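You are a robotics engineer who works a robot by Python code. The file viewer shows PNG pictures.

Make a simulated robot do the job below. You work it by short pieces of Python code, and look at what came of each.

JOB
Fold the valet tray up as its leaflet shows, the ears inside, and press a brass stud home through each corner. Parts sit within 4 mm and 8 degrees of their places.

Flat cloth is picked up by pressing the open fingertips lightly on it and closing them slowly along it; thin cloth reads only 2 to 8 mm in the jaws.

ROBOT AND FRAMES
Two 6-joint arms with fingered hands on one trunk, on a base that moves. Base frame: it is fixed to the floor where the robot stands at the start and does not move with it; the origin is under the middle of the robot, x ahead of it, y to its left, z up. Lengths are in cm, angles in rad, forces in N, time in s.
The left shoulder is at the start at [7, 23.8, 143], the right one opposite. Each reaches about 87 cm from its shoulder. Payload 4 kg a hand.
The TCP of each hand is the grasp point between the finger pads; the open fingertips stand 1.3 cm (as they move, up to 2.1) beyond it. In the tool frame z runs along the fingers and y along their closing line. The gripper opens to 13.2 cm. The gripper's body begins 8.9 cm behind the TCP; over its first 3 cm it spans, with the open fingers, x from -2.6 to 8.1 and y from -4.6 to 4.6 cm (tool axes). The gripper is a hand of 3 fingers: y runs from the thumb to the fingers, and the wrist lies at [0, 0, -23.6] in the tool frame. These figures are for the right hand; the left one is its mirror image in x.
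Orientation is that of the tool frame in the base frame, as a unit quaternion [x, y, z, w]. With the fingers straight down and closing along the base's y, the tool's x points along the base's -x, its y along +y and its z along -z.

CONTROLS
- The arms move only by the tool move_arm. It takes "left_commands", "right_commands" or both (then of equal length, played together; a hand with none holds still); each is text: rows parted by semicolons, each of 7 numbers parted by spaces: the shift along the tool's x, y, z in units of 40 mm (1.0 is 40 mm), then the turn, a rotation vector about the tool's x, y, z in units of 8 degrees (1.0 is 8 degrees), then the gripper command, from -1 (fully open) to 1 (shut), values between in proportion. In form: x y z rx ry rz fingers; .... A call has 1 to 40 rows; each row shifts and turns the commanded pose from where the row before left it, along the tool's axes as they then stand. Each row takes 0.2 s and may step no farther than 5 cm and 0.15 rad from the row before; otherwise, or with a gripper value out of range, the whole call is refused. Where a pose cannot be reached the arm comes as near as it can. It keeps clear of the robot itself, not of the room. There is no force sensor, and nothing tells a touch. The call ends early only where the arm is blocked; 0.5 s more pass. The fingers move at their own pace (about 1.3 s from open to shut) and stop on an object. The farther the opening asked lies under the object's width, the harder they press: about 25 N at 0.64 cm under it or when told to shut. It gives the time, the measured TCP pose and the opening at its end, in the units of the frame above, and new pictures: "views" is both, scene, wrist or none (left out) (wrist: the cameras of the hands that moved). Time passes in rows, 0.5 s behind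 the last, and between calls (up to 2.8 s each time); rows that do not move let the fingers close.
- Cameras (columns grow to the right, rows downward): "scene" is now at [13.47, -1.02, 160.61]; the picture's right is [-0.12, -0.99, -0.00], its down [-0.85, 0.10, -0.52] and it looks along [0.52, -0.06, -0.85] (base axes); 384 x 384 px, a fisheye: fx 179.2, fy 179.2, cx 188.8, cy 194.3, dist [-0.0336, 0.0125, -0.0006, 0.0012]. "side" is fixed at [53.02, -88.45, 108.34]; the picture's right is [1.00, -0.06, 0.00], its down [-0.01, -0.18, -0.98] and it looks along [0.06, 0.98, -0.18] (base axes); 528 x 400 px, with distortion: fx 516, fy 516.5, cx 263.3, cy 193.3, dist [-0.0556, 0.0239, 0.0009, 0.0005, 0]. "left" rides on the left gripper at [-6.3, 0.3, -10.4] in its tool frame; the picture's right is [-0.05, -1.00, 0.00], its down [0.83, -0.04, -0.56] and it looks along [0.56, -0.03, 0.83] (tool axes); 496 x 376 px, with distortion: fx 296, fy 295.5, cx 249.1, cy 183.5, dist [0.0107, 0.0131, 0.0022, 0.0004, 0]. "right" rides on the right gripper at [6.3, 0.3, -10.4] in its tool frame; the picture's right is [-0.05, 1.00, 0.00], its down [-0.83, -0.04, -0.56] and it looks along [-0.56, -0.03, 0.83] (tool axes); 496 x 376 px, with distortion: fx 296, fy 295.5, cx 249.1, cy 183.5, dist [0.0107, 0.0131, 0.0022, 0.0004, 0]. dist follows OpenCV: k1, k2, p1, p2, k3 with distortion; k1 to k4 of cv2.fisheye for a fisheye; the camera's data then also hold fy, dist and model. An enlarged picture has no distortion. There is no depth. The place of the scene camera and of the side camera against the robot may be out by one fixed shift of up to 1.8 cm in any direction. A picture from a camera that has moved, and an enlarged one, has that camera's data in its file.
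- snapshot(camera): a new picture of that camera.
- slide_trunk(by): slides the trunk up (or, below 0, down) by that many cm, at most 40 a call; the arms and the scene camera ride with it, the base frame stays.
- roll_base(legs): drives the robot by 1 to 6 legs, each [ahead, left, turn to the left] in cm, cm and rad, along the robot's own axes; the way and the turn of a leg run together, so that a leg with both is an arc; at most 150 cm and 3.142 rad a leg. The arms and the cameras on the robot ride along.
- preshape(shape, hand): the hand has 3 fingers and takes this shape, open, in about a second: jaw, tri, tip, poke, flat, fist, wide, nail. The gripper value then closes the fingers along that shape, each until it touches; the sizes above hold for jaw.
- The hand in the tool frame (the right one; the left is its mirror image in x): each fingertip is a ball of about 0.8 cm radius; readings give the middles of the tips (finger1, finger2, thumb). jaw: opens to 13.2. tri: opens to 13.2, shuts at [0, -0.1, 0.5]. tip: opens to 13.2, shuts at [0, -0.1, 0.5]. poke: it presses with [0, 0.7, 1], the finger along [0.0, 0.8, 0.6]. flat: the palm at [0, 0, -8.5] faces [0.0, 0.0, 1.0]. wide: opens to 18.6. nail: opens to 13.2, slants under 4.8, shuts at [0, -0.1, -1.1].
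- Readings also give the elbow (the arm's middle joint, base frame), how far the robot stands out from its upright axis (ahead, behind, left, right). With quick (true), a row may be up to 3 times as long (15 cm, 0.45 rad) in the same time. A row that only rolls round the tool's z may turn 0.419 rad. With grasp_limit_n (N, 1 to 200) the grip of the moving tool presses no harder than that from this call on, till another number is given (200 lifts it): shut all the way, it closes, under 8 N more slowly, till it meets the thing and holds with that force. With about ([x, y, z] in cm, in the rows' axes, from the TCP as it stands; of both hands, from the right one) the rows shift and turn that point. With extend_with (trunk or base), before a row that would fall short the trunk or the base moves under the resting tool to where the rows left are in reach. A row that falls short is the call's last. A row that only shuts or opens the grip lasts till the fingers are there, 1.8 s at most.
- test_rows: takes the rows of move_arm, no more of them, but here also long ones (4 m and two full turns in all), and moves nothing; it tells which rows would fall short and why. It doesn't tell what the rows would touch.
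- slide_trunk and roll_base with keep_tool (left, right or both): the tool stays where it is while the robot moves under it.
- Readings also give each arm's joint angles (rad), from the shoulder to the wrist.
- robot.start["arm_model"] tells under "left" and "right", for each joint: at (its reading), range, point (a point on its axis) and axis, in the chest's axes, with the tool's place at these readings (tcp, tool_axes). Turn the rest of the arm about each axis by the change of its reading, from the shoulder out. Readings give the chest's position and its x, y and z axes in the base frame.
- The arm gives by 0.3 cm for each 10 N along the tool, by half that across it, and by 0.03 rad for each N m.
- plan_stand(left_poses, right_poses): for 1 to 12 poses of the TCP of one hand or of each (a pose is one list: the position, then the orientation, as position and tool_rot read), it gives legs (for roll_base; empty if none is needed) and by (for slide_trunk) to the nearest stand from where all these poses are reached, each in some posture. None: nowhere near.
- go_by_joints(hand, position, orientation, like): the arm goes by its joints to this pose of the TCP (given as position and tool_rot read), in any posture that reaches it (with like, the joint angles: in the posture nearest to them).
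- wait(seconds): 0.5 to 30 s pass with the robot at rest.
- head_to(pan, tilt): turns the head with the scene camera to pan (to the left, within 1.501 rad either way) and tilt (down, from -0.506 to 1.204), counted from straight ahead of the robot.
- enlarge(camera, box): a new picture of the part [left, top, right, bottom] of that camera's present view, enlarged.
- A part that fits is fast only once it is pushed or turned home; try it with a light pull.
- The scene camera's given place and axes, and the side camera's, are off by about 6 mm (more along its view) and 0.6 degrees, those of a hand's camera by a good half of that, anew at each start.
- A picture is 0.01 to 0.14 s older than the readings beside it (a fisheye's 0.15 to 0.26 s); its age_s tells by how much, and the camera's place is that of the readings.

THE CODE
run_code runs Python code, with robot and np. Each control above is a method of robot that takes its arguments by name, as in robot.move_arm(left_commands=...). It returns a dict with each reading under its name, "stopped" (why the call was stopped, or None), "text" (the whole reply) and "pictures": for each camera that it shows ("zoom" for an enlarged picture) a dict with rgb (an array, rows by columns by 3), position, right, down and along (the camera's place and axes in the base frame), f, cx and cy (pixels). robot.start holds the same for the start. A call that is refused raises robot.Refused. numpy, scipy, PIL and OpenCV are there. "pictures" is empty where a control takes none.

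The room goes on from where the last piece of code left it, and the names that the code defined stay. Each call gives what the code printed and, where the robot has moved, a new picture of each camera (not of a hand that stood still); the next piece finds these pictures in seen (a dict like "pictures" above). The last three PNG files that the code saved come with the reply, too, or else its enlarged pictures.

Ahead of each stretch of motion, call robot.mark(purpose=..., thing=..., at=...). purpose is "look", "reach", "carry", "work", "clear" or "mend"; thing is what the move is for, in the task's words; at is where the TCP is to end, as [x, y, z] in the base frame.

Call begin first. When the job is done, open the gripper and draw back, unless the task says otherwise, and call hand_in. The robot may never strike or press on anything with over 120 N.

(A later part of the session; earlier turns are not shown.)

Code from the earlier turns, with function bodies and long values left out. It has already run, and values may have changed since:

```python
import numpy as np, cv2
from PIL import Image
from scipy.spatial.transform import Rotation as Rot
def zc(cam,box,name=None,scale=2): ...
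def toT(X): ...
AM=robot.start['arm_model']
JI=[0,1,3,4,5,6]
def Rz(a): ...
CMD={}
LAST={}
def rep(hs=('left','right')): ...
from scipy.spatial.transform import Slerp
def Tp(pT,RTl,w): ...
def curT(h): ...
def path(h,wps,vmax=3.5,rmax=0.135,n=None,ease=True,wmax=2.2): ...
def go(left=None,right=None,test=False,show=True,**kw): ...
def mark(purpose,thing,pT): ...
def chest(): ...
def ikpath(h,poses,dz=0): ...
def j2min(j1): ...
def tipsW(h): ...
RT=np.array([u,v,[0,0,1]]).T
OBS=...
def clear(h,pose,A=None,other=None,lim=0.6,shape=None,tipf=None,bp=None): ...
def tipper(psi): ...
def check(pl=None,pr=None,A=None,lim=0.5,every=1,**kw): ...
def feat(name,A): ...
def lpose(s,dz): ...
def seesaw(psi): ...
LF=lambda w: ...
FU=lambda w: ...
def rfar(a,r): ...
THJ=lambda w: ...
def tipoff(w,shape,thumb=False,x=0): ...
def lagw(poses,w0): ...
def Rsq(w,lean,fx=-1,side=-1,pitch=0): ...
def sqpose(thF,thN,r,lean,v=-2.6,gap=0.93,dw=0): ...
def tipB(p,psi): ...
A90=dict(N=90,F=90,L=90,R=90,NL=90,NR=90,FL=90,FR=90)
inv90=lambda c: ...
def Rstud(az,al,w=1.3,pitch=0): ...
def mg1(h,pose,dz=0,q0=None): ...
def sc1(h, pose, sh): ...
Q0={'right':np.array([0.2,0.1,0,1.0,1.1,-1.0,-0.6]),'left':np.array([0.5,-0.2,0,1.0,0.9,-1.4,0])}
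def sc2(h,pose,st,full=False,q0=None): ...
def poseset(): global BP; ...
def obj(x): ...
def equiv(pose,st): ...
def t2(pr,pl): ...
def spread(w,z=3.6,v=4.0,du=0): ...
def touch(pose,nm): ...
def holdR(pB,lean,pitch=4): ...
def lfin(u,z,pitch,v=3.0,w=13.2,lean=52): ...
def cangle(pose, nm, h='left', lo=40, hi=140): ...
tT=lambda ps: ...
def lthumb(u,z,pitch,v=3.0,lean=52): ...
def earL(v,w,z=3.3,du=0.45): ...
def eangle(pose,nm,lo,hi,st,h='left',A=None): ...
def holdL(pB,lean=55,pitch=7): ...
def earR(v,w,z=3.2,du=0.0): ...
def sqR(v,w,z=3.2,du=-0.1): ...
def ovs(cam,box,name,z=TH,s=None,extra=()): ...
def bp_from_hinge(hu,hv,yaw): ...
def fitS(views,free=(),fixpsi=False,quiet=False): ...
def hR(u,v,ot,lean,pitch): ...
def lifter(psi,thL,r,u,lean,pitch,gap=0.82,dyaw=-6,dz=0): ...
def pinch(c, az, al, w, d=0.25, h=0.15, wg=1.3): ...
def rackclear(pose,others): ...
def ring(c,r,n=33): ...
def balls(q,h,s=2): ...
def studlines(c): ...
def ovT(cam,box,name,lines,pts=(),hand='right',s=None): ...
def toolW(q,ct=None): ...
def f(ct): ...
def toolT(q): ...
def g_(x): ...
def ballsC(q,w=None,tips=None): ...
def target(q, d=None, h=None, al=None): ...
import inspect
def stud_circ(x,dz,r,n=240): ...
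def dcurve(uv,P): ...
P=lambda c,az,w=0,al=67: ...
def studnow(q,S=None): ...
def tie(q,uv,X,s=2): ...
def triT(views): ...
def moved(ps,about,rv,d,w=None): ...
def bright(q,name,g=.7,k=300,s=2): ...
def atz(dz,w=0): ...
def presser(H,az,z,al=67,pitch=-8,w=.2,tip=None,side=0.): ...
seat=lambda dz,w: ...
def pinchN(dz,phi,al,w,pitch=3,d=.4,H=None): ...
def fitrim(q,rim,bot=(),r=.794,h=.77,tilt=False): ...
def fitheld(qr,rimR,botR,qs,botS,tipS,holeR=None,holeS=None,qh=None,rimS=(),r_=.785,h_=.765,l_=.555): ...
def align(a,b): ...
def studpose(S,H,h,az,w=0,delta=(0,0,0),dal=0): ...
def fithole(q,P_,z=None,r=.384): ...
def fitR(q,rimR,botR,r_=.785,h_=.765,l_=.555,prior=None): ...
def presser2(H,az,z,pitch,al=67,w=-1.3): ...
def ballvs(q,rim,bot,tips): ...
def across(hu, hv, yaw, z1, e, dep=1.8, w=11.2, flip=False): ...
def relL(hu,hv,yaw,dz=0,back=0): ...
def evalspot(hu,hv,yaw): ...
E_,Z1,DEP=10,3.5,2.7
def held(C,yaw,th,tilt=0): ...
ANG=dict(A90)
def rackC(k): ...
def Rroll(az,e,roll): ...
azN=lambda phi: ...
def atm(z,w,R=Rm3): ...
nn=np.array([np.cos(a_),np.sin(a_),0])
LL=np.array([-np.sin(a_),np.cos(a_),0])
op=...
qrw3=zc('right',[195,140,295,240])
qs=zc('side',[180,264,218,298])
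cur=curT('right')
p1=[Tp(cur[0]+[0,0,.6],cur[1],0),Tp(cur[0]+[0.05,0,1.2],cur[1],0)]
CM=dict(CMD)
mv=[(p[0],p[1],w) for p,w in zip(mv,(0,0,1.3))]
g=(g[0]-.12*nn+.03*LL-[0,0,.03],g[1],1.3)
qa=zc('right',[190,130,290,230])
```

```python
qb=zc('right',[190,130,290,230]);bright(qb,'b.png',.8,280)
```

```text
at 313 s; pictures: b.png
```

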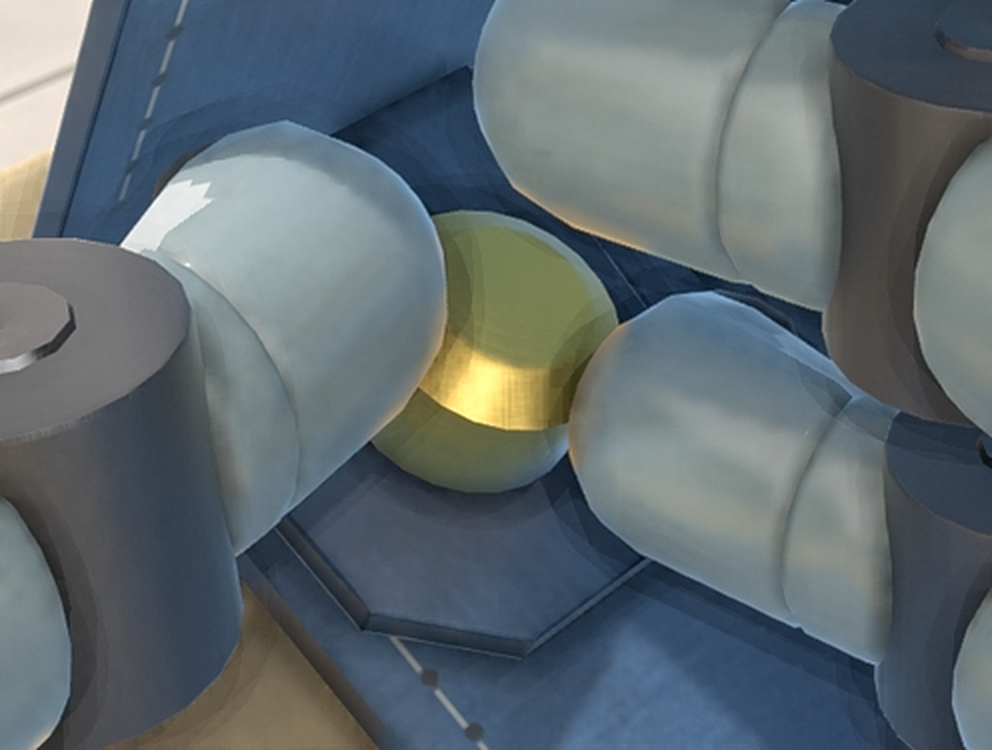

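```python
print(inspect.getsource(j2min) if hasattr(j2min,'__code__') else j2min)
def lay(z1,e,cu,cv,yaw,dep=DEP,w=10.9,tilt=90,lift=0):
    p,R,_=across(0,0,0,z1,e,dep,w)   # in the standing frame (origin: bottom hinge, floor's inner side toward -v)
    Q=Rot.from_euler('x',-tilt,degrees=True).as_matrix();Y=Rz(np.radians(yaw))
    return (Y@(Q@p+[0,-7.55,.2+lift])+[cu,cv,0],Y@Q@R,w)
for z1,e in ((3.5,10),(7.6,0),(10.5,-8),(12.5,-14)):
    a=Tp(*across(-3.03,-2.72,-2,z1,e));print(z1,e,'grip',mg1('right',a,0,Q0['right']),{k:v[0] for k,v in clear('right',a,None,CMD['left'],1.5).items()})
    for cu,cv,yaw in ((-1,0,-2),(-1,-3,-2),(-1,-5,-2),(1,-5,-2)):
        b=Tp(*lay(z1,e,cu,cv,yaw));print('     ',(cu,cv,yaw),np.round(tT(b)[0],1),mg1('right',b,0,Q0['right']),'| trunk+10',mg1('right',b,10,Q0['right'])[:23])
```

```text
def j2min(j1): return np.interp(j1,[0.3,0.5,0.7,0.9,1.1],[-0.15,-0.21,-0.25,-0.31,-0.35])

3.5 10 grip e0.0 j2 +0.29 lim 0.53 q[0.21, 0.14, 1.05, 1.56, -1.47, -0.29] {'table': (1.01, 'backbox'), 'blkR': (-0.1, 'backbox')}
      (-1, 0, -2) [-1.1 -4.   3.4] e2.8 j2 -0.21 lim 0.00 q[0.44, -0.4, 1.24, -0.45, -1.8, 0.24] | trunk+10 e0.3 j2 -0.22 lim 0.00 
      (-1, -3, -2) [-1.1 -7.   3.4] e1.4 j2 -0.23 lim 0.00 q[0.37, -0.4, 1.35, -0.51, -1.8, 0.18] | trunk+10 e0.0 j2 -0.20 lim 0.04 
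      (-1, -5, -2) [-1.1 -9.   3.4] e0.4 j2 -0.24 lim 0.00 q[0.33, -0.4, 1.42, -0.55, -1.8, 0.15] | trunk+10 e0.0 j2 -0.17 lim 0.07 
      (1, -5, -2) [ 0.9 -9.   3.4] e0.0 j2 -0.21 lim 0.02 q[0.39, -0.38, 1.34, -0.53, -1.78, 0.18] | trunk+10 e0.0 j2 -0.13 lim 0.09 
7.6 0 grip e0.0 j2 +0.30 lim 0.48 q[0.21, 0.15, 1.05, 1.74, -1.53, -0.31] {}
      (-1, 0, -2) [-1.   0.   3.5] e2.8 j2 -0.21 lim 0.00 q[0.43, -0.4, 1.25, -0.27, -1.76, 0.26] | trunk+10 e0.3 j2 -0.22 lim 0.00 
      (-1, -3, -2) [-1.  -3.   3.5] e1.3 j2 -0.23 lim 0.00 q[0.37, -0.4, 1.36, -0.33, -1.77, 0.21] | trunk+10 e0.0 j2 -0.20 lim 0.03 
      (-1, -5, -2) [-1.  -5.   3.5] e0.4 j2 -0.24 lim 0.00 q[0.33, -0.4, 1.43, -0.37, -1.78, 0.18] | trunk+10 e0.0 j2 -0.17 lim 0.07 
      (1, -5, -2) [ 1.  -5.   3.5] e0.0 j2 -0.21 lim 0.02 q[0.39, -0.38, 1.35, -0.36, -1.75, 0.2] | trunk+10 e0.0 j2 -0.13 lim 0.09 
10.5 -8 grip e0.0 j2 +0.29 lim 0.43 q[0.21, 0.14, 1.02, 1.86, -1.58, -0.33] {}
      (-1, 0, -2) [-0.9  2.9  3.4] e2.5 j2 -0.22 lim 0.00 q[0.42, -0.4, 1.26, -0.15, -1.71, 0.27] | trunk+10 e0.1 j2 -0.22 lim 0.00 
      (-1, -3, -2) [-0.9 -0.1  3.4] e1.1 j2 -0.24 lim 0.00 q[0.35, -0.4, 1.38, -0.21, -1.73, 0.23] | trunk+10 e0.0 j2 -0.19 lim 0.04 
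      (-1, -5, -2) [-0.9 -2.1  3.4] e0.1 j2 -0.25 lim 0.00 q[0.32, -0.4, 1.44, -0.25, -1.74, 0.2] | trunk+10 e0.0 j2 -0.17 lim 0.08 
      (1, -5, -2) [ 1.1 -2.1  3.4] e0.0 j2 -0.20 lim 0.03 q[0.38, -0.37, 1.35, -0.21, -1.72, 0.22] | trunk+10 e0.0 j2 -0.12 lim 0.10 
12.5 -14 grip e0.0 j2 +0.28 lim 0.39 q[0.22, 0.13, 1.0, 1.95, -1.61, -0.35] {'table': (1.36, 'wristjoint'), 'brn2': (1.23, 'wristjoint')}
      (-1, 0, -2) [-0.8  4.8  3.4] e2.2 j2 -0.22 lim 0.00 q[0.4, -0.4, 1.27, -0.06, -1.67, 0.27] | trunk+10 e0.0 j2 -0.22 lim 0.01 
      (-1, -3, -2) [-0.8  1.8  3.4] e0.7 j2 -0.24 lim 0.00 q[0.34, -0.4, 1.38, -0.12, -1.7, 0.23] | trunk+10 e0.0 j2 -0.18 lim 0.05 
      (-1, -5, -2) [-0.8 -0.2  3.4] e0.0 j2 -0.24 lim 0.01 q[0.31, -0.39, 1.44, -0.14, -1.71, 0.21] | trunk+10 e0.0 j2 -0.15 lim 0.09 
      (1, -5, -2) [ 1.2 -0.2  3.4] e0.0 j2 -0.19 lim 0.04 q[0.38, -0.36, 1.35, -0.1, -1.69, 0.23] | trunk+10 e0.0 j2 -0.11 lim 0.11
at 313 s; pictures: none, as the robot has not moved
```

```python
rep()
q=zc('scene',[125,110,275,260],'a.png',2)
q2=ovs('side',[135,150,335,320],'b.png')
q3=robot.snapshot(camera='right')['pictures']['right'];Image.fromarray(q3['rgb']).resize((992,752)).save('c.png')
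print(OBS)
```

```text
left T [ 4.212 -5.568 16.41 ] err [-0.024  0.157  0.312] rot err deg [ 0.017  0.632 -0.042] w 13.19 tips [[-1.27, 7.39, 0.66], [1.16, 7.32, 0.59], [-0.01, -7.44, 0.47]] q [0.724, -0.192, 0.0, 0.754, 1.122, -1.656, -0.148]
right T [-6.083 -5.721  2.27 ] err [ 0.351  0.077 -0.026] rot err deg [ 0.369  0.019 -0.203] w 0.56 tips [[1.2, 0.62, 0.31], [-1.2, 0.96, 0.4], [0.04, -1.28, 0.46]] q [0.67, 0.051, 0.0, 0.464, 0.984, -1.902, -1.1]
t 312.9 chest [2.44, -17.72, 128.44] base [2.49, -17.82, 0.388]
[('nut', (13.07, 5.36), 1.5, 1.55), ('blkL', (10.64, 14.6), 1.55, 1.25), ('grey', (11.67, -14.17), 1.8, 1.2), ('blkR', (-1.74, -17.96), 1.45, 1.2), ('brn1', (10.55, -22.69), 1.65, 1.2), ('brn2', (0.81, -26.55), 1.5, 1.2), ('sp1', (20.75, 0.64), 1.9, 23.7), ('iv1', (20.75, 0.64), 2.8, 10.5), ('ring1', (20.75, 0.64), 4, 5), ('rod', (21, 12.74), 0.6, 22.5), ('iv2', (21, 12.74), 2.8, 10.5), ('ring2', (21, 12.74), 4, 5), ('g1', (10.2, 22.5), 1.6, 1.3), ('g2', (13, 28), 1.8, 2.2)]
at 313 s; pictures: a.png, b.png, c.png
```

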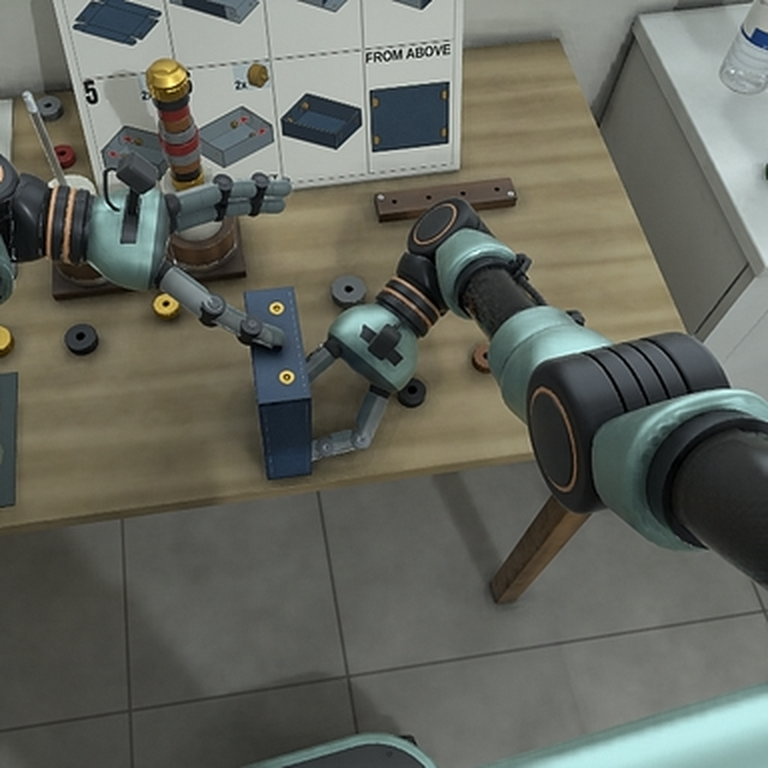

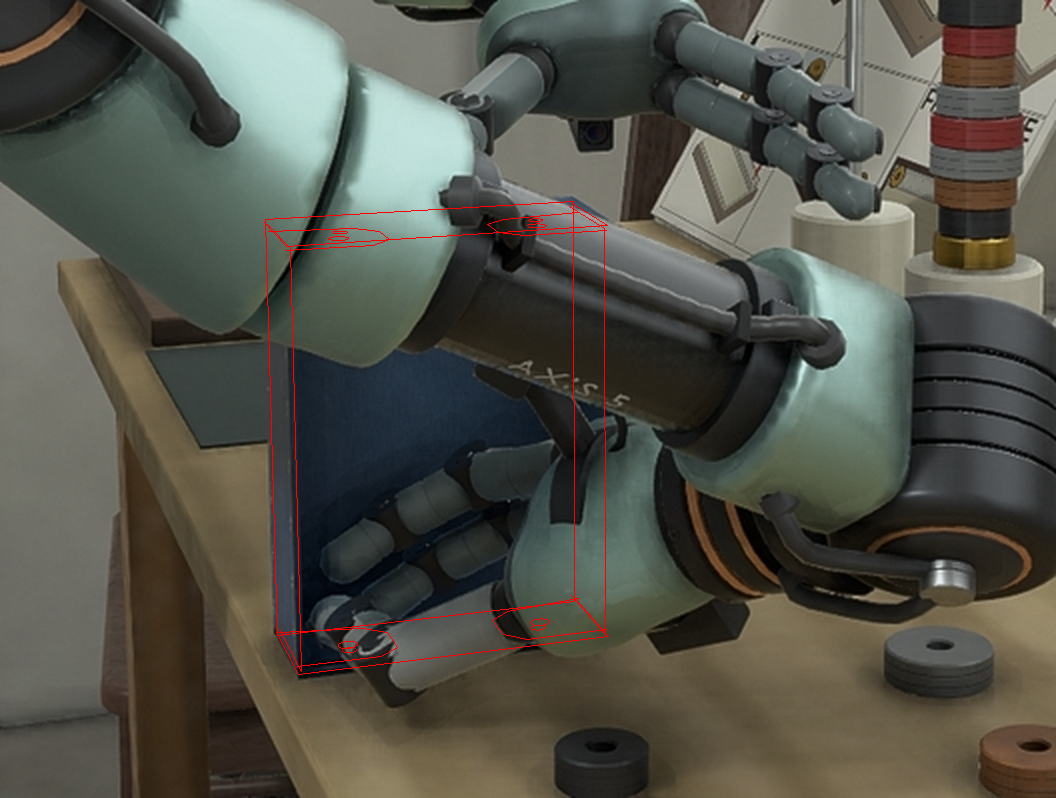

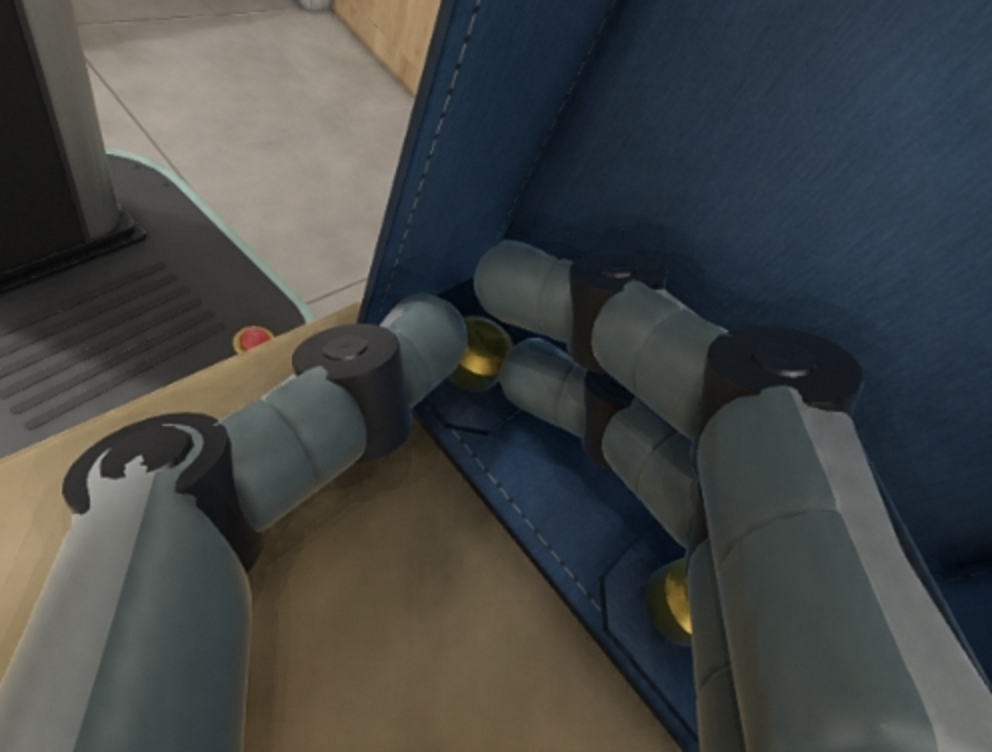

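```python
def layp(z1,e,cu,cv,yaw,th,dep=DEP,w=0):
    # tray flat, hand left th degrees short of the full turn (pivoted about the ball line)
    p,R,_=lay(z1,e,cu,cv,yaw,dep,w)
    b=p+R@[0,0,.55]
    return moved((p,R,w),b,Rz(np.radians(yaw))@np.array([th,0,0.]),[0,0,0])
for z1,e in[(7.6,0),(6.2,0)]:
  print('grip',z1,e,clear('right',Tp(*across(-3.03,-2.72,-2,z1,e,DEP,10.9)),None,None,1.5))
  for cu,cv in[(0,-3),(0,-5),(1,-7)]:
    for th in(0,10,20,30):
        ps=layp(z1,e,cu,cv,0,th)
        print(z1,(cu,cv),th,np.round(ps[0],1),np.round(ps[1][:,2],2),mg1('right',Tp(*ps),0,Q0['right']))
print({k:v for k,v in LAST.items() if 'stand' in k or 'out' in k})
```

```text
grip 7.6 0 {}
7.6 (0, -3) 0 [ 0.  -3.   3.5] [ 0.  0. -1.] e0.9 j2 -0.22 lim 0.00 q[0.39, -0.4, 1.33, -0.34, -1.76, 0.19]
7.6 (0, -3) 10 [ 0.  -3.   3.4] [ 0.    0.17 -0.98] e0.0 j2 -0.19 lim 0.05 q[0.34, -0.35, 1.43, -0.16, -1.75, 0.17]
7.6 (0, -3) 20 [ 0.  -3.1  3.4] [ 0.    0.34 -0.94] e0.0 j2 -0.10 lim 0.15 q[0.31, -0.25, 1.47, 0.11, -1.73, 0.18]
7.6 (0, -3) 30 [ 0.  -3.2  3.4] [ 0.    0.5  -0.87] e0.0 j2 +0.00 lim 0.25 q[0.29, -0.15, 1.46, 0.38, -1.68, 0.18]
7.6 (0, -5) 0 [ 0.  -5.   3.5] [ 0.  0. -1.] e0.0 j2 -0.23 lim 0.00 q[0.35, -0.4, 1.4, -0.38, -1.76, 0.15]
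7.6 (0, -5) 10 [ 0.  -5.   3.4] [ 0.    0.17 -0.98] e0.0 j2 -0.15 lim 0.09 q[0.33, -0.31, 1.46, -0.12, -1.77, 0.16]
7.6 (0, -5) 20 [ 0.  -5.1  3.4] [ 0.    0.34 -0.94] e0.0 j2 -0.05 lim 0.20 q[0.31, -0.2, 1.49, 0.16, -1.75, 0.17]
7.6 (0, -5) 30 [ 0.  -5.2  3.4] [ 0.    0.5  -0.87] e0.0 j2 +0.05 lim 0.30 q[0.28, -0.1, 1.48, 0.43, -1.69, 0.18]
7.6 (1, -7) 0 [ 1.  -7.   3.5] [ 0.  0. -1.] e0.0 j2 -0.17 lim 0.06 q[0.38, -0.34, 1.39, -0.33, -1.77, 0.15]
7.6 (1, -7) 10 [ 1.  -7.   3.4] [ 0.    0.17 -0.98] e0.0 j2 -0.08 lim 0.15 q[0.35, -0.25, 1.45, -0.06, -1.78, 0.16]
7.6 (1, -7) 20 [ 1.  -7.1  3.4] [ 0.    0.34 -0.94] e0.0 j2 +0.02 lim 0.26 q[0.33, -0.14, 1.47, 0.21, -1.75, 0.17]
7.6 (1, -7) 30 [ 1.  -7.2  3.4] [ 0.    0.5  -0.87] e0.0 j2 +0.11 lim 0.32 q[0.31, -0.04, 1.45, 0.48, -1.69, 0.17]
grip 6.2 0 {'table': [(1.0, 'wristjoint')], 'blkR': [(0.41, 'backbox')], 'brn2': [(1.45, 'wristjoint')]}
6.2 (0, -3) 0 [ 0.  -4.4  3.5] [ 0.  0. -1.] e0.3 j2 -0.23 lim 0.00 q[0.36, -0.4, 1.38, -0.37, -1.76, 0.16]
6.2 (0, -3) 10 [ 0.  -4.4  3.4] [ 0.    0.17 -0.98] e0.0 j2 -0.16 lim 0.08 q[0.33, -0.32, 1.45, -0.13, -1.76, 0.16]
6.2 (0, -3) 20 [ 0.  -4.5  3.4] [ 0.    0.34 -0.94] e0.0 j2 -0.06 lim 0.18 q[0.31, -0.22, 1.48, 0.14, -1.74, 0.17]
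6.2 (0, -3) 30 [ 0.  -4.6  3.4] [ 0.    0.5  -0.87] e0.0 j2 +0.04 lim 0.29 q[0.29, -0.11, 1.48, 0.41, -1.69, 0.18]
6.2 (0, -5) 0 [ 0.  -6.4  3.5] [ 0.  0. -1.] e0.0 j2 -0.21 lim 0.03 q[0.35, -0.37, 1.42, -0.36, -1.78, 0.14]
6.2 (0, -5) 10 [ 0.  -6.4  3.4] [ 0.    0.17 -0.98] e0.0 j2 -0.12 lim 0.13 q[0.32, -0.27, 1.48, -0.09, -1.78, 0.15]
6.2 (0, -5) 20 [ 0.  -6.5  3.4] [ 0.    0.34 -0.94] e0.0 j2 -0.02 lim 0.23 q[0.3, -0.17, 1.51, 0.19, -1.76, 0.17]
6.2 (0, -5) 30 [ 0.  -6.6  3.4] [ 0.    0.5  -0.87] e0.0 j2 +0.09 lim 0.31 q[0.28, -0.06, 1.49, 0.46, -1.7, 0.18]
6.2 (1, -7) 0 [ 1.  -8.4  3.5] [ 0.  0. -1.] e0.0 j2 -0.14 lim 0.09 q[0.37, -0.31, 1.41, -0.3, -1.79, 0.14]
6.2 (1, -7) 10 [ 1.  -8.4  3.4] [ 0.    0.17 -0.98] e0.0 j2 -0.05 lim 0.19 q[0.35, -0.21, 1.47, -0.03, -1.79, 0.15]
6.2 (1, -7) 20 [ 1.  -8.5  3.4] [ 0.    0.34 -0.94] e0.0 j2 +0.05 lim 0.25 q[0.32, -0.11, 1.48, 0.25, -1.76, 0.17]
6.2 (1, -7) 30 [ 1.  -8.6  3.4] [ 0.    0.5  -0.87] e0.0 j2 +0.14 lim 0.31 q[0.31, -0.01, 1.46, 0.52, -1.69, 0.17]
{'stands out': [65.8, 26.5, 30.1, 32.8], "right joints allow a turn about the tool's z of": [4.014, -1.92], "left joints allow a turn about the tool's z of": [2.793, -3.142]}
at 313 s; pictures: none, as the robot has not moved
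```

```python
def pq(ps):
    p,R,_=Tp(*ps);return [float(x) for x in np.r_[p,Rot.from_matrix(R).as_quat()]]
G=across(-3.03,-2.72,-2,7.6,0,DEP,0)
FIN=lay(7.6,0,0,-2,0,DEP,0)
def mid(f,lift=0.8):
    # turn about the ball line, keeping the lowest edge 'lift' over the table
    t=np.radians(90*f);Y=Rz(np.radians(-2*(1-f)));Q=Y@Rot.from_euler('x',-t).as_matrix()
    p0,R0,_=across(0,0,0,7.6,0,DEP,0);b0=np.array([0,-DEP,7.6])
    bG=G[0]+G[1]@[0,0,.55];bF=FIN[0]+FIN[1]@[0,0,.55]
    b=bG*(1-f)+bF*f
    b[2]=7.6*np.cos(t)+(DEP+.2)*np.sin(t)+lift
    return (b+Q@(p0-b0),Q@R0,0)
ps=[G]+[mid(f) for f in(0,.25,.5,.75,1)]+[FIN,(FIN[0]+[0,0,12],FIN[1],13.2)]
print(robot.plan_stand(right_poses=[pq(p) for p in ps]))
c,Rc=chest();cT=toT(c);hd=np.arctan2((RT.T@Rc)[1,0],(RT.T@Rc)[0,0]);print(cT,np.degrees(hd))
for dv,du,dh,dz in[(0,0,0,0),(10,0,0,0),(13,0,0,0),(16,0,0,0),(18,0,0,0),(13,-3,0,0),(0,0,.25,0),(6,0,.15,0)]:
    st=(cT[0]+du,cT[1]+dv,hd+dh,cT[2]+dz)
    print((dv,du,dh,dz),[sc2('right',Tp(*p),st) for p in ps])
print([np.round(p[0],1).tolist() for p in ps])
print('nn',nn,'LL',LL,curT('right'),curT('left'))
```

```text
{'stopped': None, 'text': 'legs: None\nby: None', 'legs': None, 'by': None, 'pictures': {}}
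[-51.493  -1.427  50.42 ] 4.905330472404696
(0, 0, 0, 0) [np.float64(0.31692844593593256), np.float64(0.32080306788002166), np.float64(0.30091725254145746), np.float64(0.14451608895967563), np.float64(-0.10655876829858356), np.float64(-0.37274580314822914), np.float64(-0.3594808657427554), np.float64(-0.5687391828531795)]
(10, 0, 0, 0) [np.float64(0.2980960219432254), np.float64(0.30884237298554973), np.float64(0.4444110932897951), np.float64(0.31671823566352214), np.float64(0.10516603275911776), np.float64(-0.08928810969813011), np.float64(-0.0867542537298059), np.float64(-0.49150033486574785)]
(13, 0, 0, 0) [np.float64(0.24538798591030433), np.float64(0.2577017036864185), np.float64(0.4278191090123483), np.float64(0.3328536275193452), np.float64(0.11385815069543692), np.float64(-0.013318813685076255), np.float64(-0.01213577822519834), np.float64(-0.48388464262679953)]
(16, 0, 0, 0) [np.float64(0.18383118888882363), np.float64(0.19803813002204357), np.float64(0.40428690057453337), np.float64(0.3474379872243346), np.float64(0.13064360017982124), np.float64(0.06765705175889458), np.float64(0.06900695872275317), np.float64(-0.43664832667577763)]
(18, 0, 0, 0) [np.float64(0.13637939985994535), np.float64(0.15239512939300984), np.float64(0.38422270357361693), np.float64(0.3551479027988468), np.float64(0.14548526782523863), np.float64(0.07667459237364155), np.float64(0.1003942763514109), np.float64(-0.4632036843027677)]
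(13, -3, 0, 0) [np.float64(0.141802478896196), np.float64(0.18131706358309696), np.float64(0.390522293788395), np.float64(0.3159000994364522), np.float64(0.1407794699280461), np.float64(0.03967948570863389), np.float64(0.040499138244989984), np.float64(-0.32316437616780935)]
(0, 0, 0.25, 0) [np.float64(0.4780612388882347), np.float64(0.49688340393306596), np.float64(0.6748859369616579), np.float64(0.5523782706151049), np.float64(0.17232471507654412), np.float64(-0.039974202434249366), np.float64(-0.036695055880858286), np.float64(-0.5616133423981757)]
(6, 0, 0.15, 0) [np.float64(0.40779005830344045), np.float64(0.4283004232497927), np.float64(0.6202742677181241), np.float64(0.4810816235567423), np.float64(0.15206080112431802), np.float64(-0.0122321841346296), np.float64(-0.009439945436688713), np.float64(-0.5496430735001441)]
[[-3.1, -6.0, 7.6], [-3.1, -6.0, 8.4], [-2.4, -5.1, 9.1], [-1.6, -4.1, 8.6], [-0.8, -3.0, 6.9], [0.0, -2.0, 4.3], [0.0, -2.0, 3.5], [0.0, -2.0, 15.5]]
nn [ 0.616 -0.788  0.   ] LL [0.788 0.616 0.   ] (array([-6.434, -5.798,  2.296]), array([[-0.536,  0.632, -0.56 ],
       [ 0.017,  0.671,  0.742],
       [ 0.844,  0.388, -0.37 ]]), 0) (array([ 4.236, -5.724, 16.098]), array([[ 0.092,  0.983, -0.16 ],
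       [ 0.28 , -0.179, -0.943],
       [-0.955,  0.042, -0.292]]), 13.2)
at 313 s; pictures: scene, side
```

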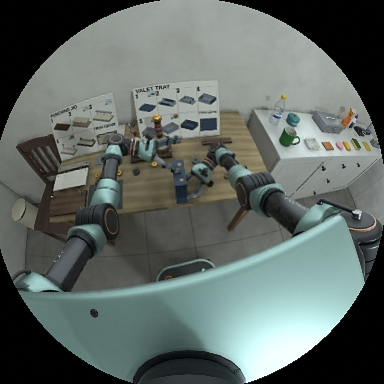

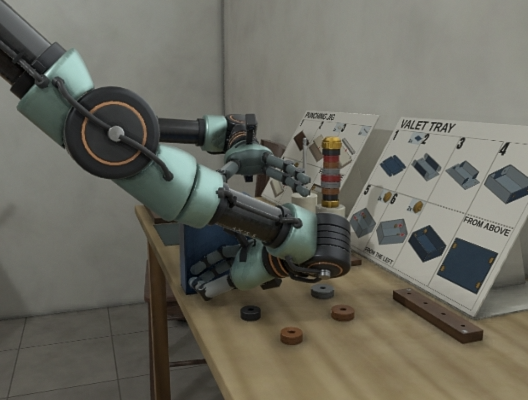

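```python
p0,R0,_=curT('right')
a=[Tp(p0+.2*nn+[.1,0,.1],R0,1.0),Tp(p0+.9*nn+[.25,0,.5],R0,1.0)]
hu,hv,yw=-3.03,-2.72,-2
PG=across(hu,hv,yw,7.6,0,6.6,13.2);G=across(hu,hv,yw,7.6,0,2.7,13.2)
sl=Slerp([0,1],Rot.from_matrix([R0,PG[1]]));print(np.degrees(Rot.from_matrix(R0.T@PG[1]).magnitude()))
sv=list(CMD['right']);CMD['right']=list(a[-1])
wps=[(p0+[1.9,-2.8,1.3],sl(.08).as_matrix(),1.2),(np.array([hu,hv-7.6,5.6]),sl(.5).as_matrix(),6.5),(PG[0]+[0,-.9,0],PG[1],13.2),(PG[0],PG[1],13.2),G]
b=path('right',wps,vmax=2.6,wmax=2.0);CMD['right']=sv
pr=a+b
print(len(pr))
for x in pr: print(np.round(tT(x)[0],1),round(x[2],1))
check(None,lagw(pr,0.5),A90 if 'A90' in globals() else ANG,0.5,tipf=inv90)
print('no lag');check(None,pr,A90 if 'A90' in globals() else ANG,0.5,tipf=inv90)
go(right=pr,test=True);
```

```text
54.03287182399726
14
[-6.2 -6.   2.4] 1.0
[-5.6 -6.5  2.8] 1.0
[-5.2 -7.3  3.1] 1.1
[-4.4 -8.8  3.8] 1.7
[-4.  -9.3  4.4] 3.2
[-3.5 -9.8  5. ] 4.8
[ -3.1 -10.3   5.6] 6.4
[ -3.1 -10.4   6.1] 8.1
[ -3.2 -10.5   6.6] 9.7
[ -3.2 -10.6   7.1] 11.4
[ -3.3 -10.8   7.6] 13.1
[-3.2 -8.7  7.6] 13.2
[-3.2 -6.9  7.6] 13.2
[-3.1 -6.   7.6] 13.2
0 right {'wallN': (0.29, 'th nail'), 'earNR': (0.4, 'f- tip')}
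R {'err': np.float64(3.63), 'j2': np.float64(0.304), 'lim': [1.86, 0.45, 0.0, 1.19, 0.12, 1.81], 'step': np.float64(0.15), 'qend': [0.71, 0.14, 0.03, 1.67, -1.76, -0.81]}
no lag
0 right {'wallN': (0.14, 'th nail'), 'earNR': (0.41, 'th nail')}
R {'err': np.float64(3.63), 'j2': np.float64(0.304), 'lim': [1.86, 0.45, 0.0, 1.19, 0.12, 1.81], 'step': np.float64(0.15), 'qend': [0.71, 0.14, 0.03, 1.67, -1.76, -0.81]}
14 rows: every row is in reach
right fingertips at the last pose, as now bent (base frame): [[50.5, -7.0, 86.9], [50.9, -6.8, 84.5], [48.7, -7.5, 85.7]]
at 313 s; pictures: scene, side
```

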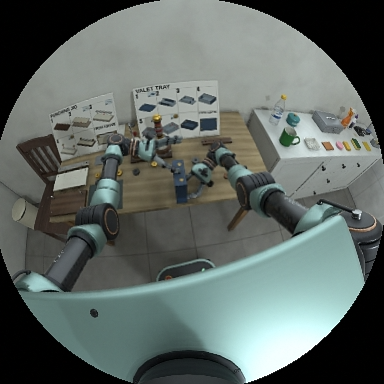

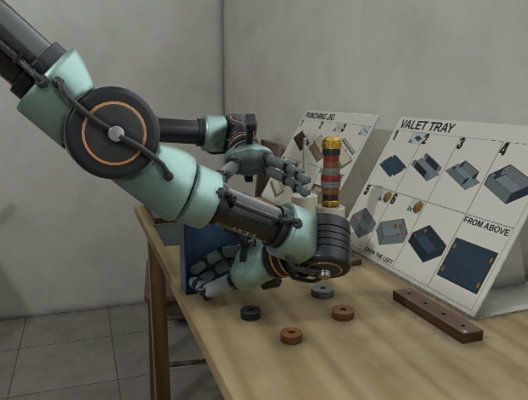

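```python
print(np.round(ikpath('right',pr),2))
for x in pr: print(mg1('right',x,0,Q0['right']))
print(Q0['right'],JI,[AM['right']['range'][i] for i in JI])
```

```text
[[ 0.71  0.05  0.4   0.97 -1.89 -1.13  0.  ]
 [ 0.75  0.06  0.32  0.96 -1.88 -1.16  0.  ]
 [ 0.8   0.08  0.22  0.97 -1.86 -1.19  0.  ]
 [ 0.81  0.12  0.19  1.04 -1.87 -1.16  0.15]
 [ 0.79  0.14  0.19  1.13 -1.87 -1.1   0.05]
 [ 0.85  0.17  0.03  1.2  -1.84 -1.1   0.01]
 [ 0.83  0.19  0.03  1.29 -1.84 -1.04  0.3 ]
 [ 0.8   0.2   0.03  1.39 -1.84 -0.98  0.9 ]
 [ 0.77  0.21  0.03  1.48 -1.84 -0.92  1.6 ]
 [ 0.74  0.21  0.03  1.57 -1.84 -0.87  2.38]
 [ 0.71  0.22  0.03  1.66 -1.83 -0.82  3.24]
 [ 0.71  0.18  0.03  1.67 -1.8  -0.81  3.49]
 [ 0.71  0.15  0.03  1.67 -1.78 -0.81  3.59]
 [ 0.71  0.14  0.03  1.67 -1.76 -0.81  3.63]]
e0.0 j2 +0.30 lim 0.12 q[0.71, 0.05, 0.4, 0.97, -1.89, -1.13]
e0.0 j2 +0.33 lim 0.13 q[0.75, 0.06, 0.32, 0.96, -1.88, -1.16]
e0.0 j2 +0.36 lim 0.15 q[0.8, 0.08, 0.22, 0.97, -1.86, -1.19]
e0.2 j2 +0.40 lim 0.14 q[0.81, 0.12, 0.19, 1.04, -1.87, -1.16]
e0.1 j2 +0.42 lim 0.14 q[0.79, 0.14, 0.19, 1.13, -1.87, -1.1]
e0.0 j2 +0.42 lim 0.12 q[0.69, 0.17, 0.35, 1.27, -1.89, -0.95]
e0.0 j2 +0.43 lim 0.13 q[0.61, 0.2, 0.47, 1.4, -1.88, -0.82]
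e0.0 j2 +0.42 lim 0.17 q[0.5, 0.21, 0.63, 1.53, -1.84, -0.67]
e0.0 j2 +0.41 lim 0.23 q[0.4, 0.23, 0.76, 1.64, -1.77, -0.55]
e0.0 j2 +0.40 lim 0.31 q[0.31, 0.25, 0.88, 1.74, -1.69, -0.44]
e0.0 j2 +0.41 lim 0.40 q[0.22, 0.26, 1.0, 1.82, -1.6, -0.35]
e0.0 j2 +0.37 lim 0.44 q[0.21, 0.22, 1.03, 1.8, -1.57, -0.33]
e0.0 j2 +0.34 lim 0.46 q[0.21, 0.19, 1.04, 1.77, -1.55, -0.32]
e0.0 j2 +0.32 lim 0.47 q[0.21, 0.17, 1.04, 1.75, -1.54, -0.31]
[ 0.2  0.1  0.   1.   1.1 -1.  -0.6] [0, 1, 3, 4, 5, 6] [[-1.15192, 2.96706], [-0.40143, 2.56563], [0.03491, 2.51327], [-2.86234, 2.86234], [-2.00713, 2.00713], [-3.00197, 3.00197]]
at 313 s; pictures: none, as the robot has not moved
```

```python
a=[Tp(p0+.2*nn+[.1,0,.15],R0,1.0),Tp(p0+.8*nn+[.25,0,.7],sl(.02).as_matrix(),1.0)]
sv=list(CMD['right']);CMD['right']=list(a[-1])
wps=[(p0+[1.8,-2.6,1.9],sl(.2).as_matrix(),1.2),(np.array([hu,hv-7.4,5.8]),sl(.55).as_matrix(),6.0),(PG[0]+[0,-.6,0],PG[1],13.2),(PG[0],PG[1],13.2),G]
b=path('right',wps,vmax=2.6,wmax=2.0);CMD['right']=sv
pr=a+b
print(np.round(ikpath('right',pr),2))
check(None,lagw(pr,0.5),A90,0.7,tipf=inv90)
print('no lag');check(None,pr,A90,0.7,tipf=inv90)
print('now',clear('right',CMD['right'],A90,None,.7,tipf=inv90))
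for x in pr: print(np.round(tT(x)[0],1),round(x[2],1))
```

```text
[[ 0.7   0.05  0.41  0.97 -1.89 -1.12  0.  ]
 [ 0.72  0.06  0.39  0.99 -1.9  -1.12  0.  ]
 [ 0.71  0.08  0.38  1.03 -1.9  -1.09  0.  ]
 [ 0.7   0.12  0.39  1.13 -1.9  -1.02  0.  ]
 [ 0.66  0.15  0.42  1.24 -1.9  -0.94  0.  ]
 [ 0.61  0.18  0.48  1.35 -1.88 -0.84  0.  ]
 [ 0.55  0.2   0.56  1.47 -1.85 -0.74  0.  ]
 [ 0.46  0.22  0.68  1.57 -1.81 -0.62  0.  ]
 [ 0.38  0.23  0.79  1.66 -1.75 -0.52  0.  ]
 [ 0.3   0.24  0.9   1.74 -1.68 -0.43  0.  ]
 [ 0.22  0.25  0.99  1.82 -1.61 -0.35  0.  ]
 [ 0.21  0.22  1.03  1.8  -1.57 -0.33  0.  ]
 [ 0.21  0.18  1.04  1.77 -1.55 -0.32  0.  ]
 [ 0.21  0.17  1.04  1.75 -1.54 -0.31  0.  ]]
0 right {'wallN': (0.29, 'th nail'), 'endR': (0.65, 'f- tip'), 'earNR': (0.45, 'f- tip')}
13 right {'wallF': (0.61, 'f+ dist'), 'wallN': (0.54, 'th mid')}
R {'err': np.float64(0.0), 'j2': np.float64(0.303), 'lim': [1.36, 0.45, 0.35, 1.05, 0.1, 1.88], 'step': np.float64(0.13), 'qend': [0.21, 0.17, 1.04, 1.75, -1.54, -0.31]}
no lag
0 right {'wallN': (0.14, 'th nail'), 'endR': (0.63, 'th nail'), 'earNR': (0.46, 'th nail')}
13 right {'wallF': (0.61, 'f+ dist'), 'wallN': (0.54, 'th mid')}
R {'err': np.float64(0.0), 'j2': np.float64(0.303), 'lim': [1.36, 0.45, 0.35, 1.05, 0.1, 1.88], 'step': np.float64(0.13), 'qend': [0.21, 0.17, 1.04, 1.75, -1.54, -0.31]}
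now {'table': [(0.61, 'f- nail'), (0.61, 'f- tip')], 'wallN': [(0.21, 'th nail'), (0.44, 'th tip'), (0.57, 'th dist')], 'endR': [(0.4, 'f- nail'), (0.4, 'f- tip'), (0.67, 'th nail')], 'earNR': [(0.2, 'f- nail'), (0.2, 'f- tip'), (0.47, 'th nail')]}
[-6.2 -6.   2.4] 1.0
[-5.7 -6.4  3. ] 1.0
[-5.4 -7.   3.3] 1.1
[-4.7 -8.3  4.1] 1.2
[-4.1 -9.   4.7] 2.7
[-3.6 -9.6  5.3] 4.4
[ -3.  -10.1   5.8] 6.1
[ -3.1 -10.2   6.2] 7.8
[ -3.2 -10.3   6.7] 9.5
[ -3.2 -10.4   7.1] 11.2
[ -3.3 -10.5   7.5] 12.9
[-3.2 -8.6  7.6] 13.2
[-3.2 -6.9  7.6] 13.2
[-3.1 -6.   7.6] 13.2
at 313 s; pictures: none, as the robot has not moved
```

```python
pr2=lagw(pr,1.0);pr2[10]=(pr2[10][0],pr2[10][1],12.2);pr2[9]=(pr2[9][0],pr2[9][1],10.0)
r=go(right=pr2,test=True)
if 'every row is in reach' in r['text']:
    mark('reach','valet tray (long walls), to lay it on its floor',G[0])
    r=go(right=pr2,grasp_limit_n=15,views='wrist')
    Image.fromarray(r['pictures']['right']['rgb']).resize((992,752)).save('c.png')
    q=ovs('scene',[150,145,230,225],'a.png');q2=ovs('side',[150,170,300,320],'b.png')
```

```text
14 rows: every row is in reach
right fingertips at the last pose, as now bent (base frame): [[50.5, -7.0, 86.9], [50.9, -6.8, 84.5], [48.7, -7.5, 85.7]]
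right T [-3.163 -6.1    7.63 ] err [-0.02  -0.132  0.03 ] rot err deg [0.245 0.074 0.03 ] w 13.14 tips [[1.17, 7.36, 0.56], [-1.17, 7.35, 0.55], [0.05, -7.45, 0.37]] q [0.195, 0.171, 0.0, 1.059, 1.761, -1.539, -0.309]
t 316.9 chest [2.38, -17.76, 128.44] base [2.49, -17.82, 0.388]
at 317 s; pictures: scene, right, side, c.png, a.png, b.png
```

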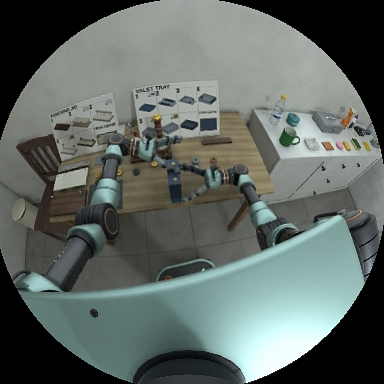

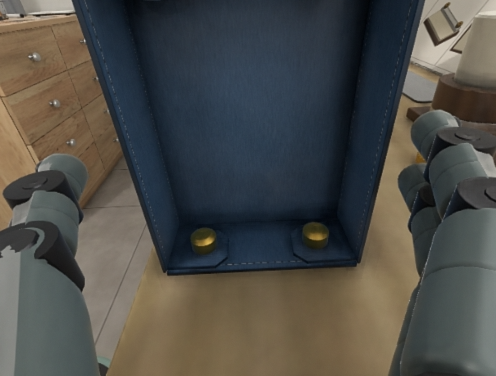

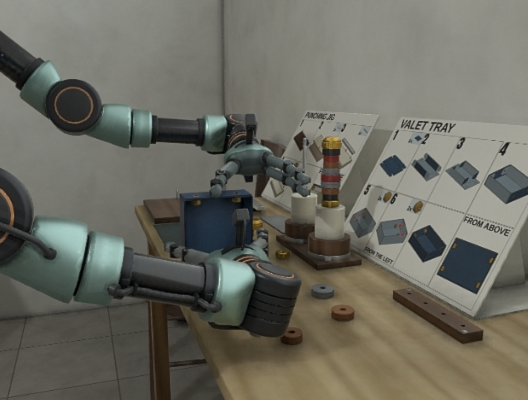

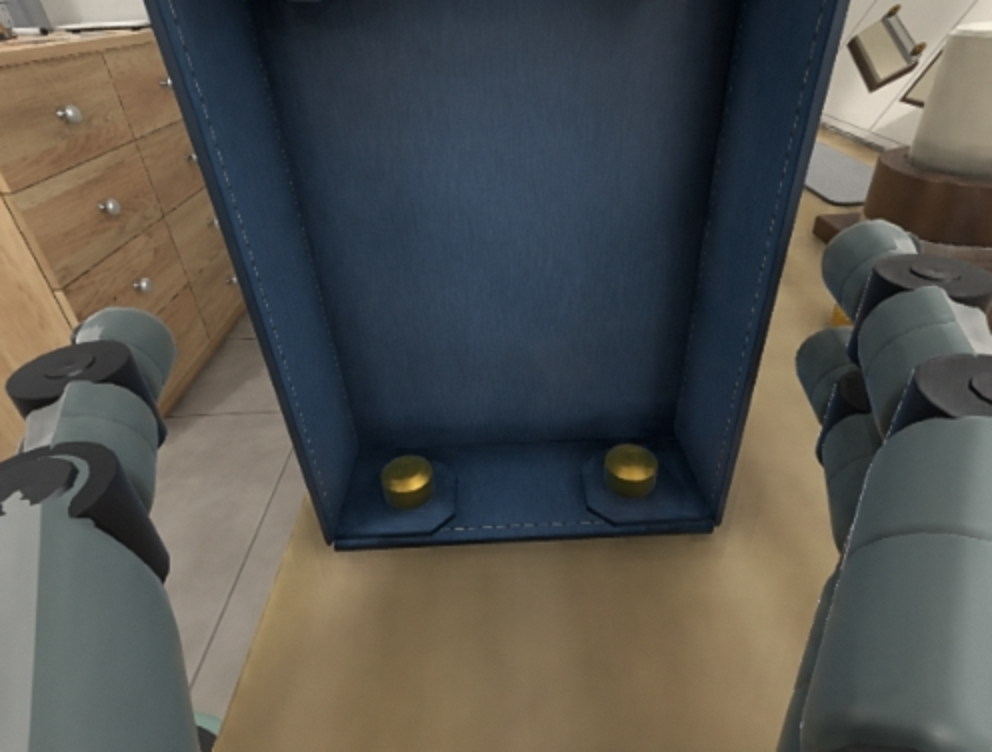

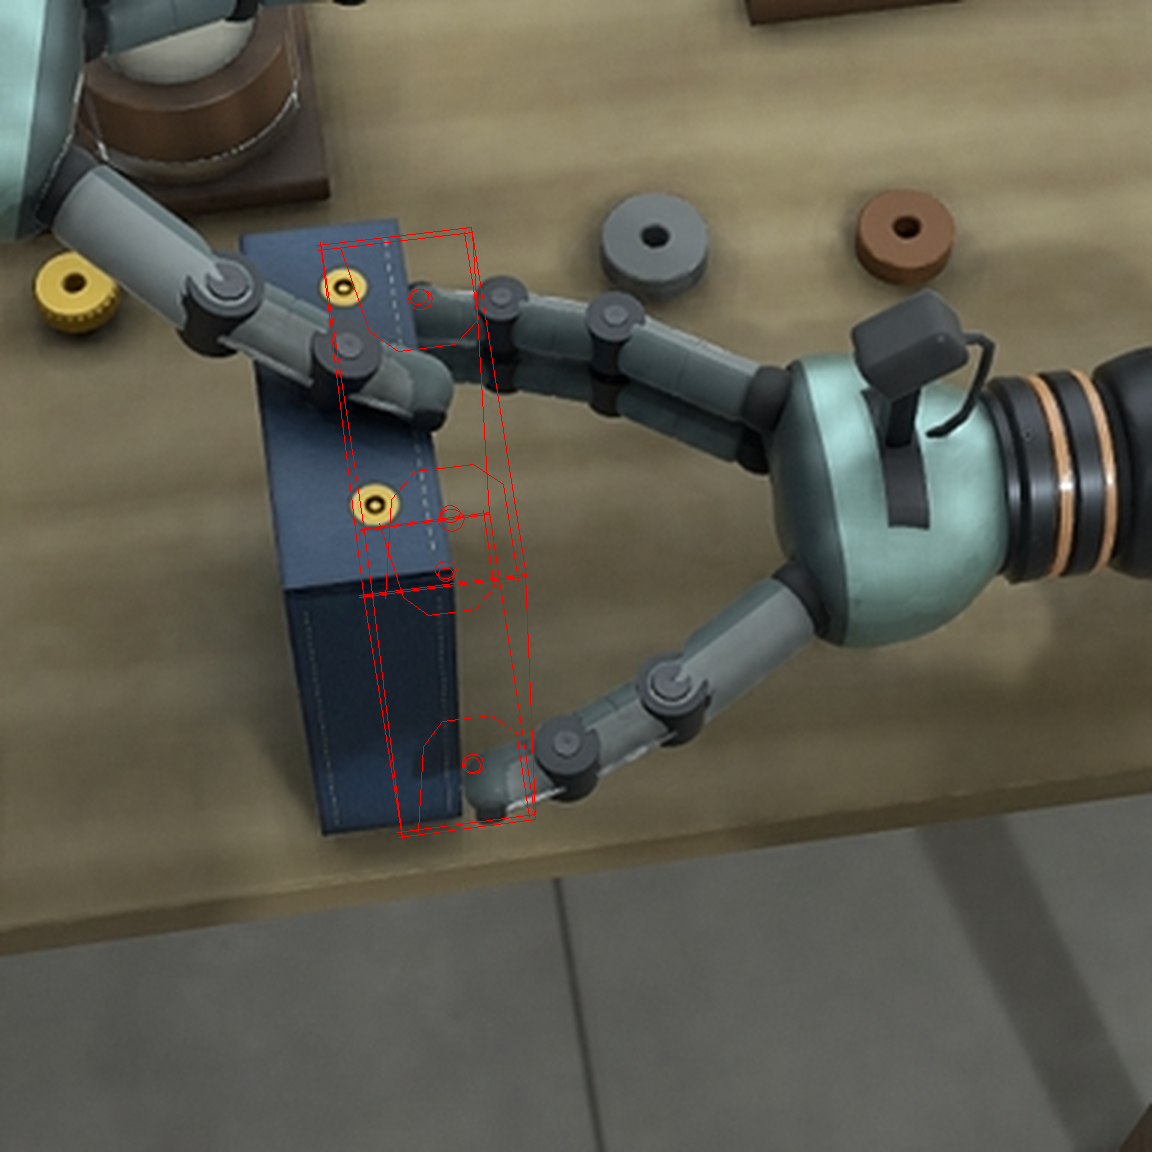

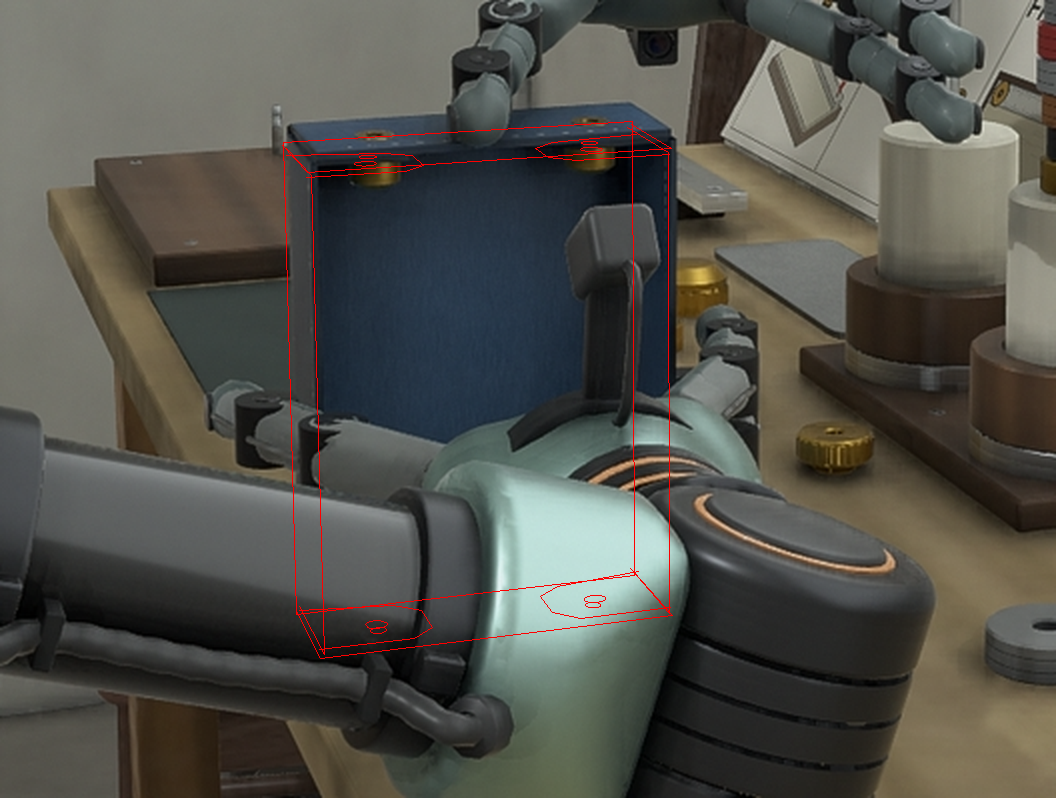

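```python
def onzT(q,px,z,s=1):
    d=q['along']+ (px[0]/s-q['cx'])/q['f']*np.array(q['right'])+(px[1]/s-q['cy'])/q['f']*np.array(q['down'])
    o=toT(q['position']);d=RT.T@d;return o+d*(z-o[2])/d[2]
qs=zc('scene',[150,145,230,225]);print(qs['rgb'].shape)
s=1152/qs['rgb'].shape[1]
for nm,px,z in[('bot near floor',(323,834),0),('bot near rim',(461,815),0),('top near floor',(285,589),15.2),('top near rim',(448,570),15.2),('top far floor',(241,237),15.2),('top far rim',(397,219),15.2)]:
    print(nm,onzT(qs,px,z,s))
qr=zc('right',[130,150,400,300],'c.png',2);print(qr['rgb'].shape)
print(LAST['left_position'],toT(LAST['left_position']),toT(tipsW('left')))
```

```text
(384, 384, 3)
bot near floor [-7.945 -0.302  0.   ]
bot near rim [-8.066 -4.539  0.   ]
top near floor [-8.097 -0.744 15.2  ]
top near rim [-8.285 -4.828 15.2  ]
top far floor [ 2.932 -0.945 15.2  ]
top far rim [ 2.771 -5.167 15.2  ]
(375, 496, 3)
[56.83, -5.09, 94.26] [ 4.187 -5.612 16.24 ] [[11.246 -7.891 17.521]
 [11.393 -7.131 15.216]
 [-2.999 -4.785 15.818]]
at 317 s; pictures: c.png
```

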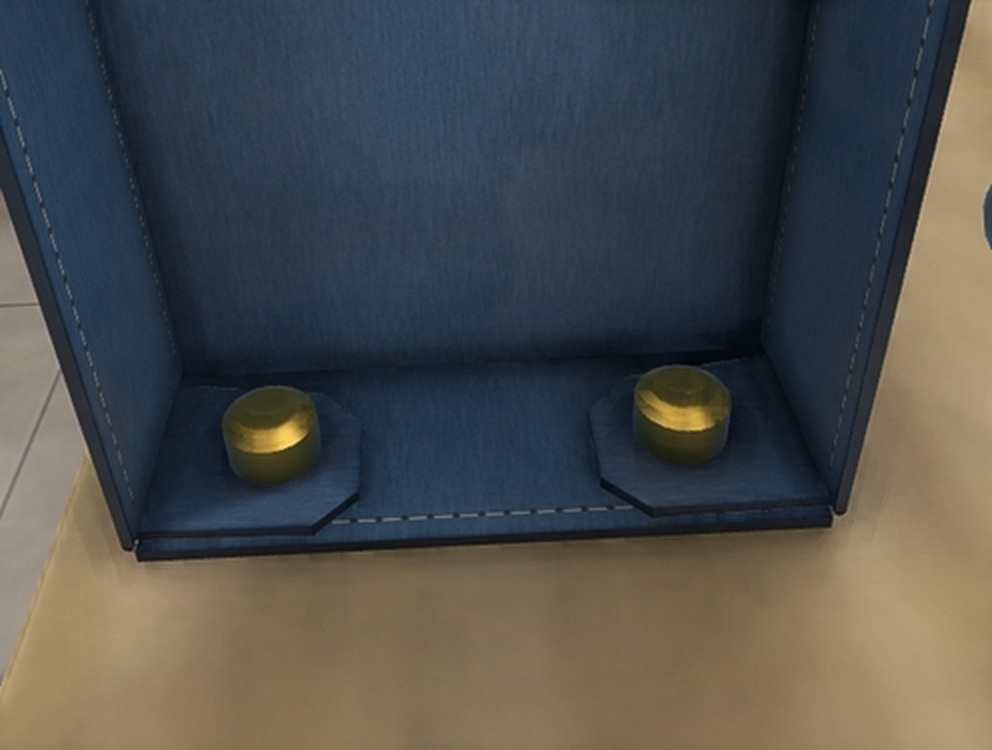

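```python
A_=onzT(qr,(139,561),0,2);B_=onzT(qr,(831,527),0,2);print(A_,B_,np.linalg.norm(A_-B_),np.degrees(np.arctan2(B_[1]-A_[1],B_[0]-A_[0])))
C_=onzT(qr,(180,376),0.3,2);D_=onzT(qr,(765,350),0.3,2);print(C_,D_)
for px in[(127,552),(843,515)]: print(onzT(qr,px,.3,2))
BP=bp_from_hinge(-2.6,-0.65,-1.5)
q=ovs('right',[60,0,460,300],'c.png');q=ovs('scene',[150,145,230,225],'a.png')
```

```text
[-8.118 -4.152  0.   ] [ 3.115 -4.382  0.   ] 11.234910559159255 -1.1737815295028884
[-8.07   0.043  0.3  ] [ 3.188 -0.312  0.3  ]
[-8.239 -4.21   0.3  ]
[ 3.254 -4.41   0.3  ]
at 317 s; pictures: c.png, a.png
```

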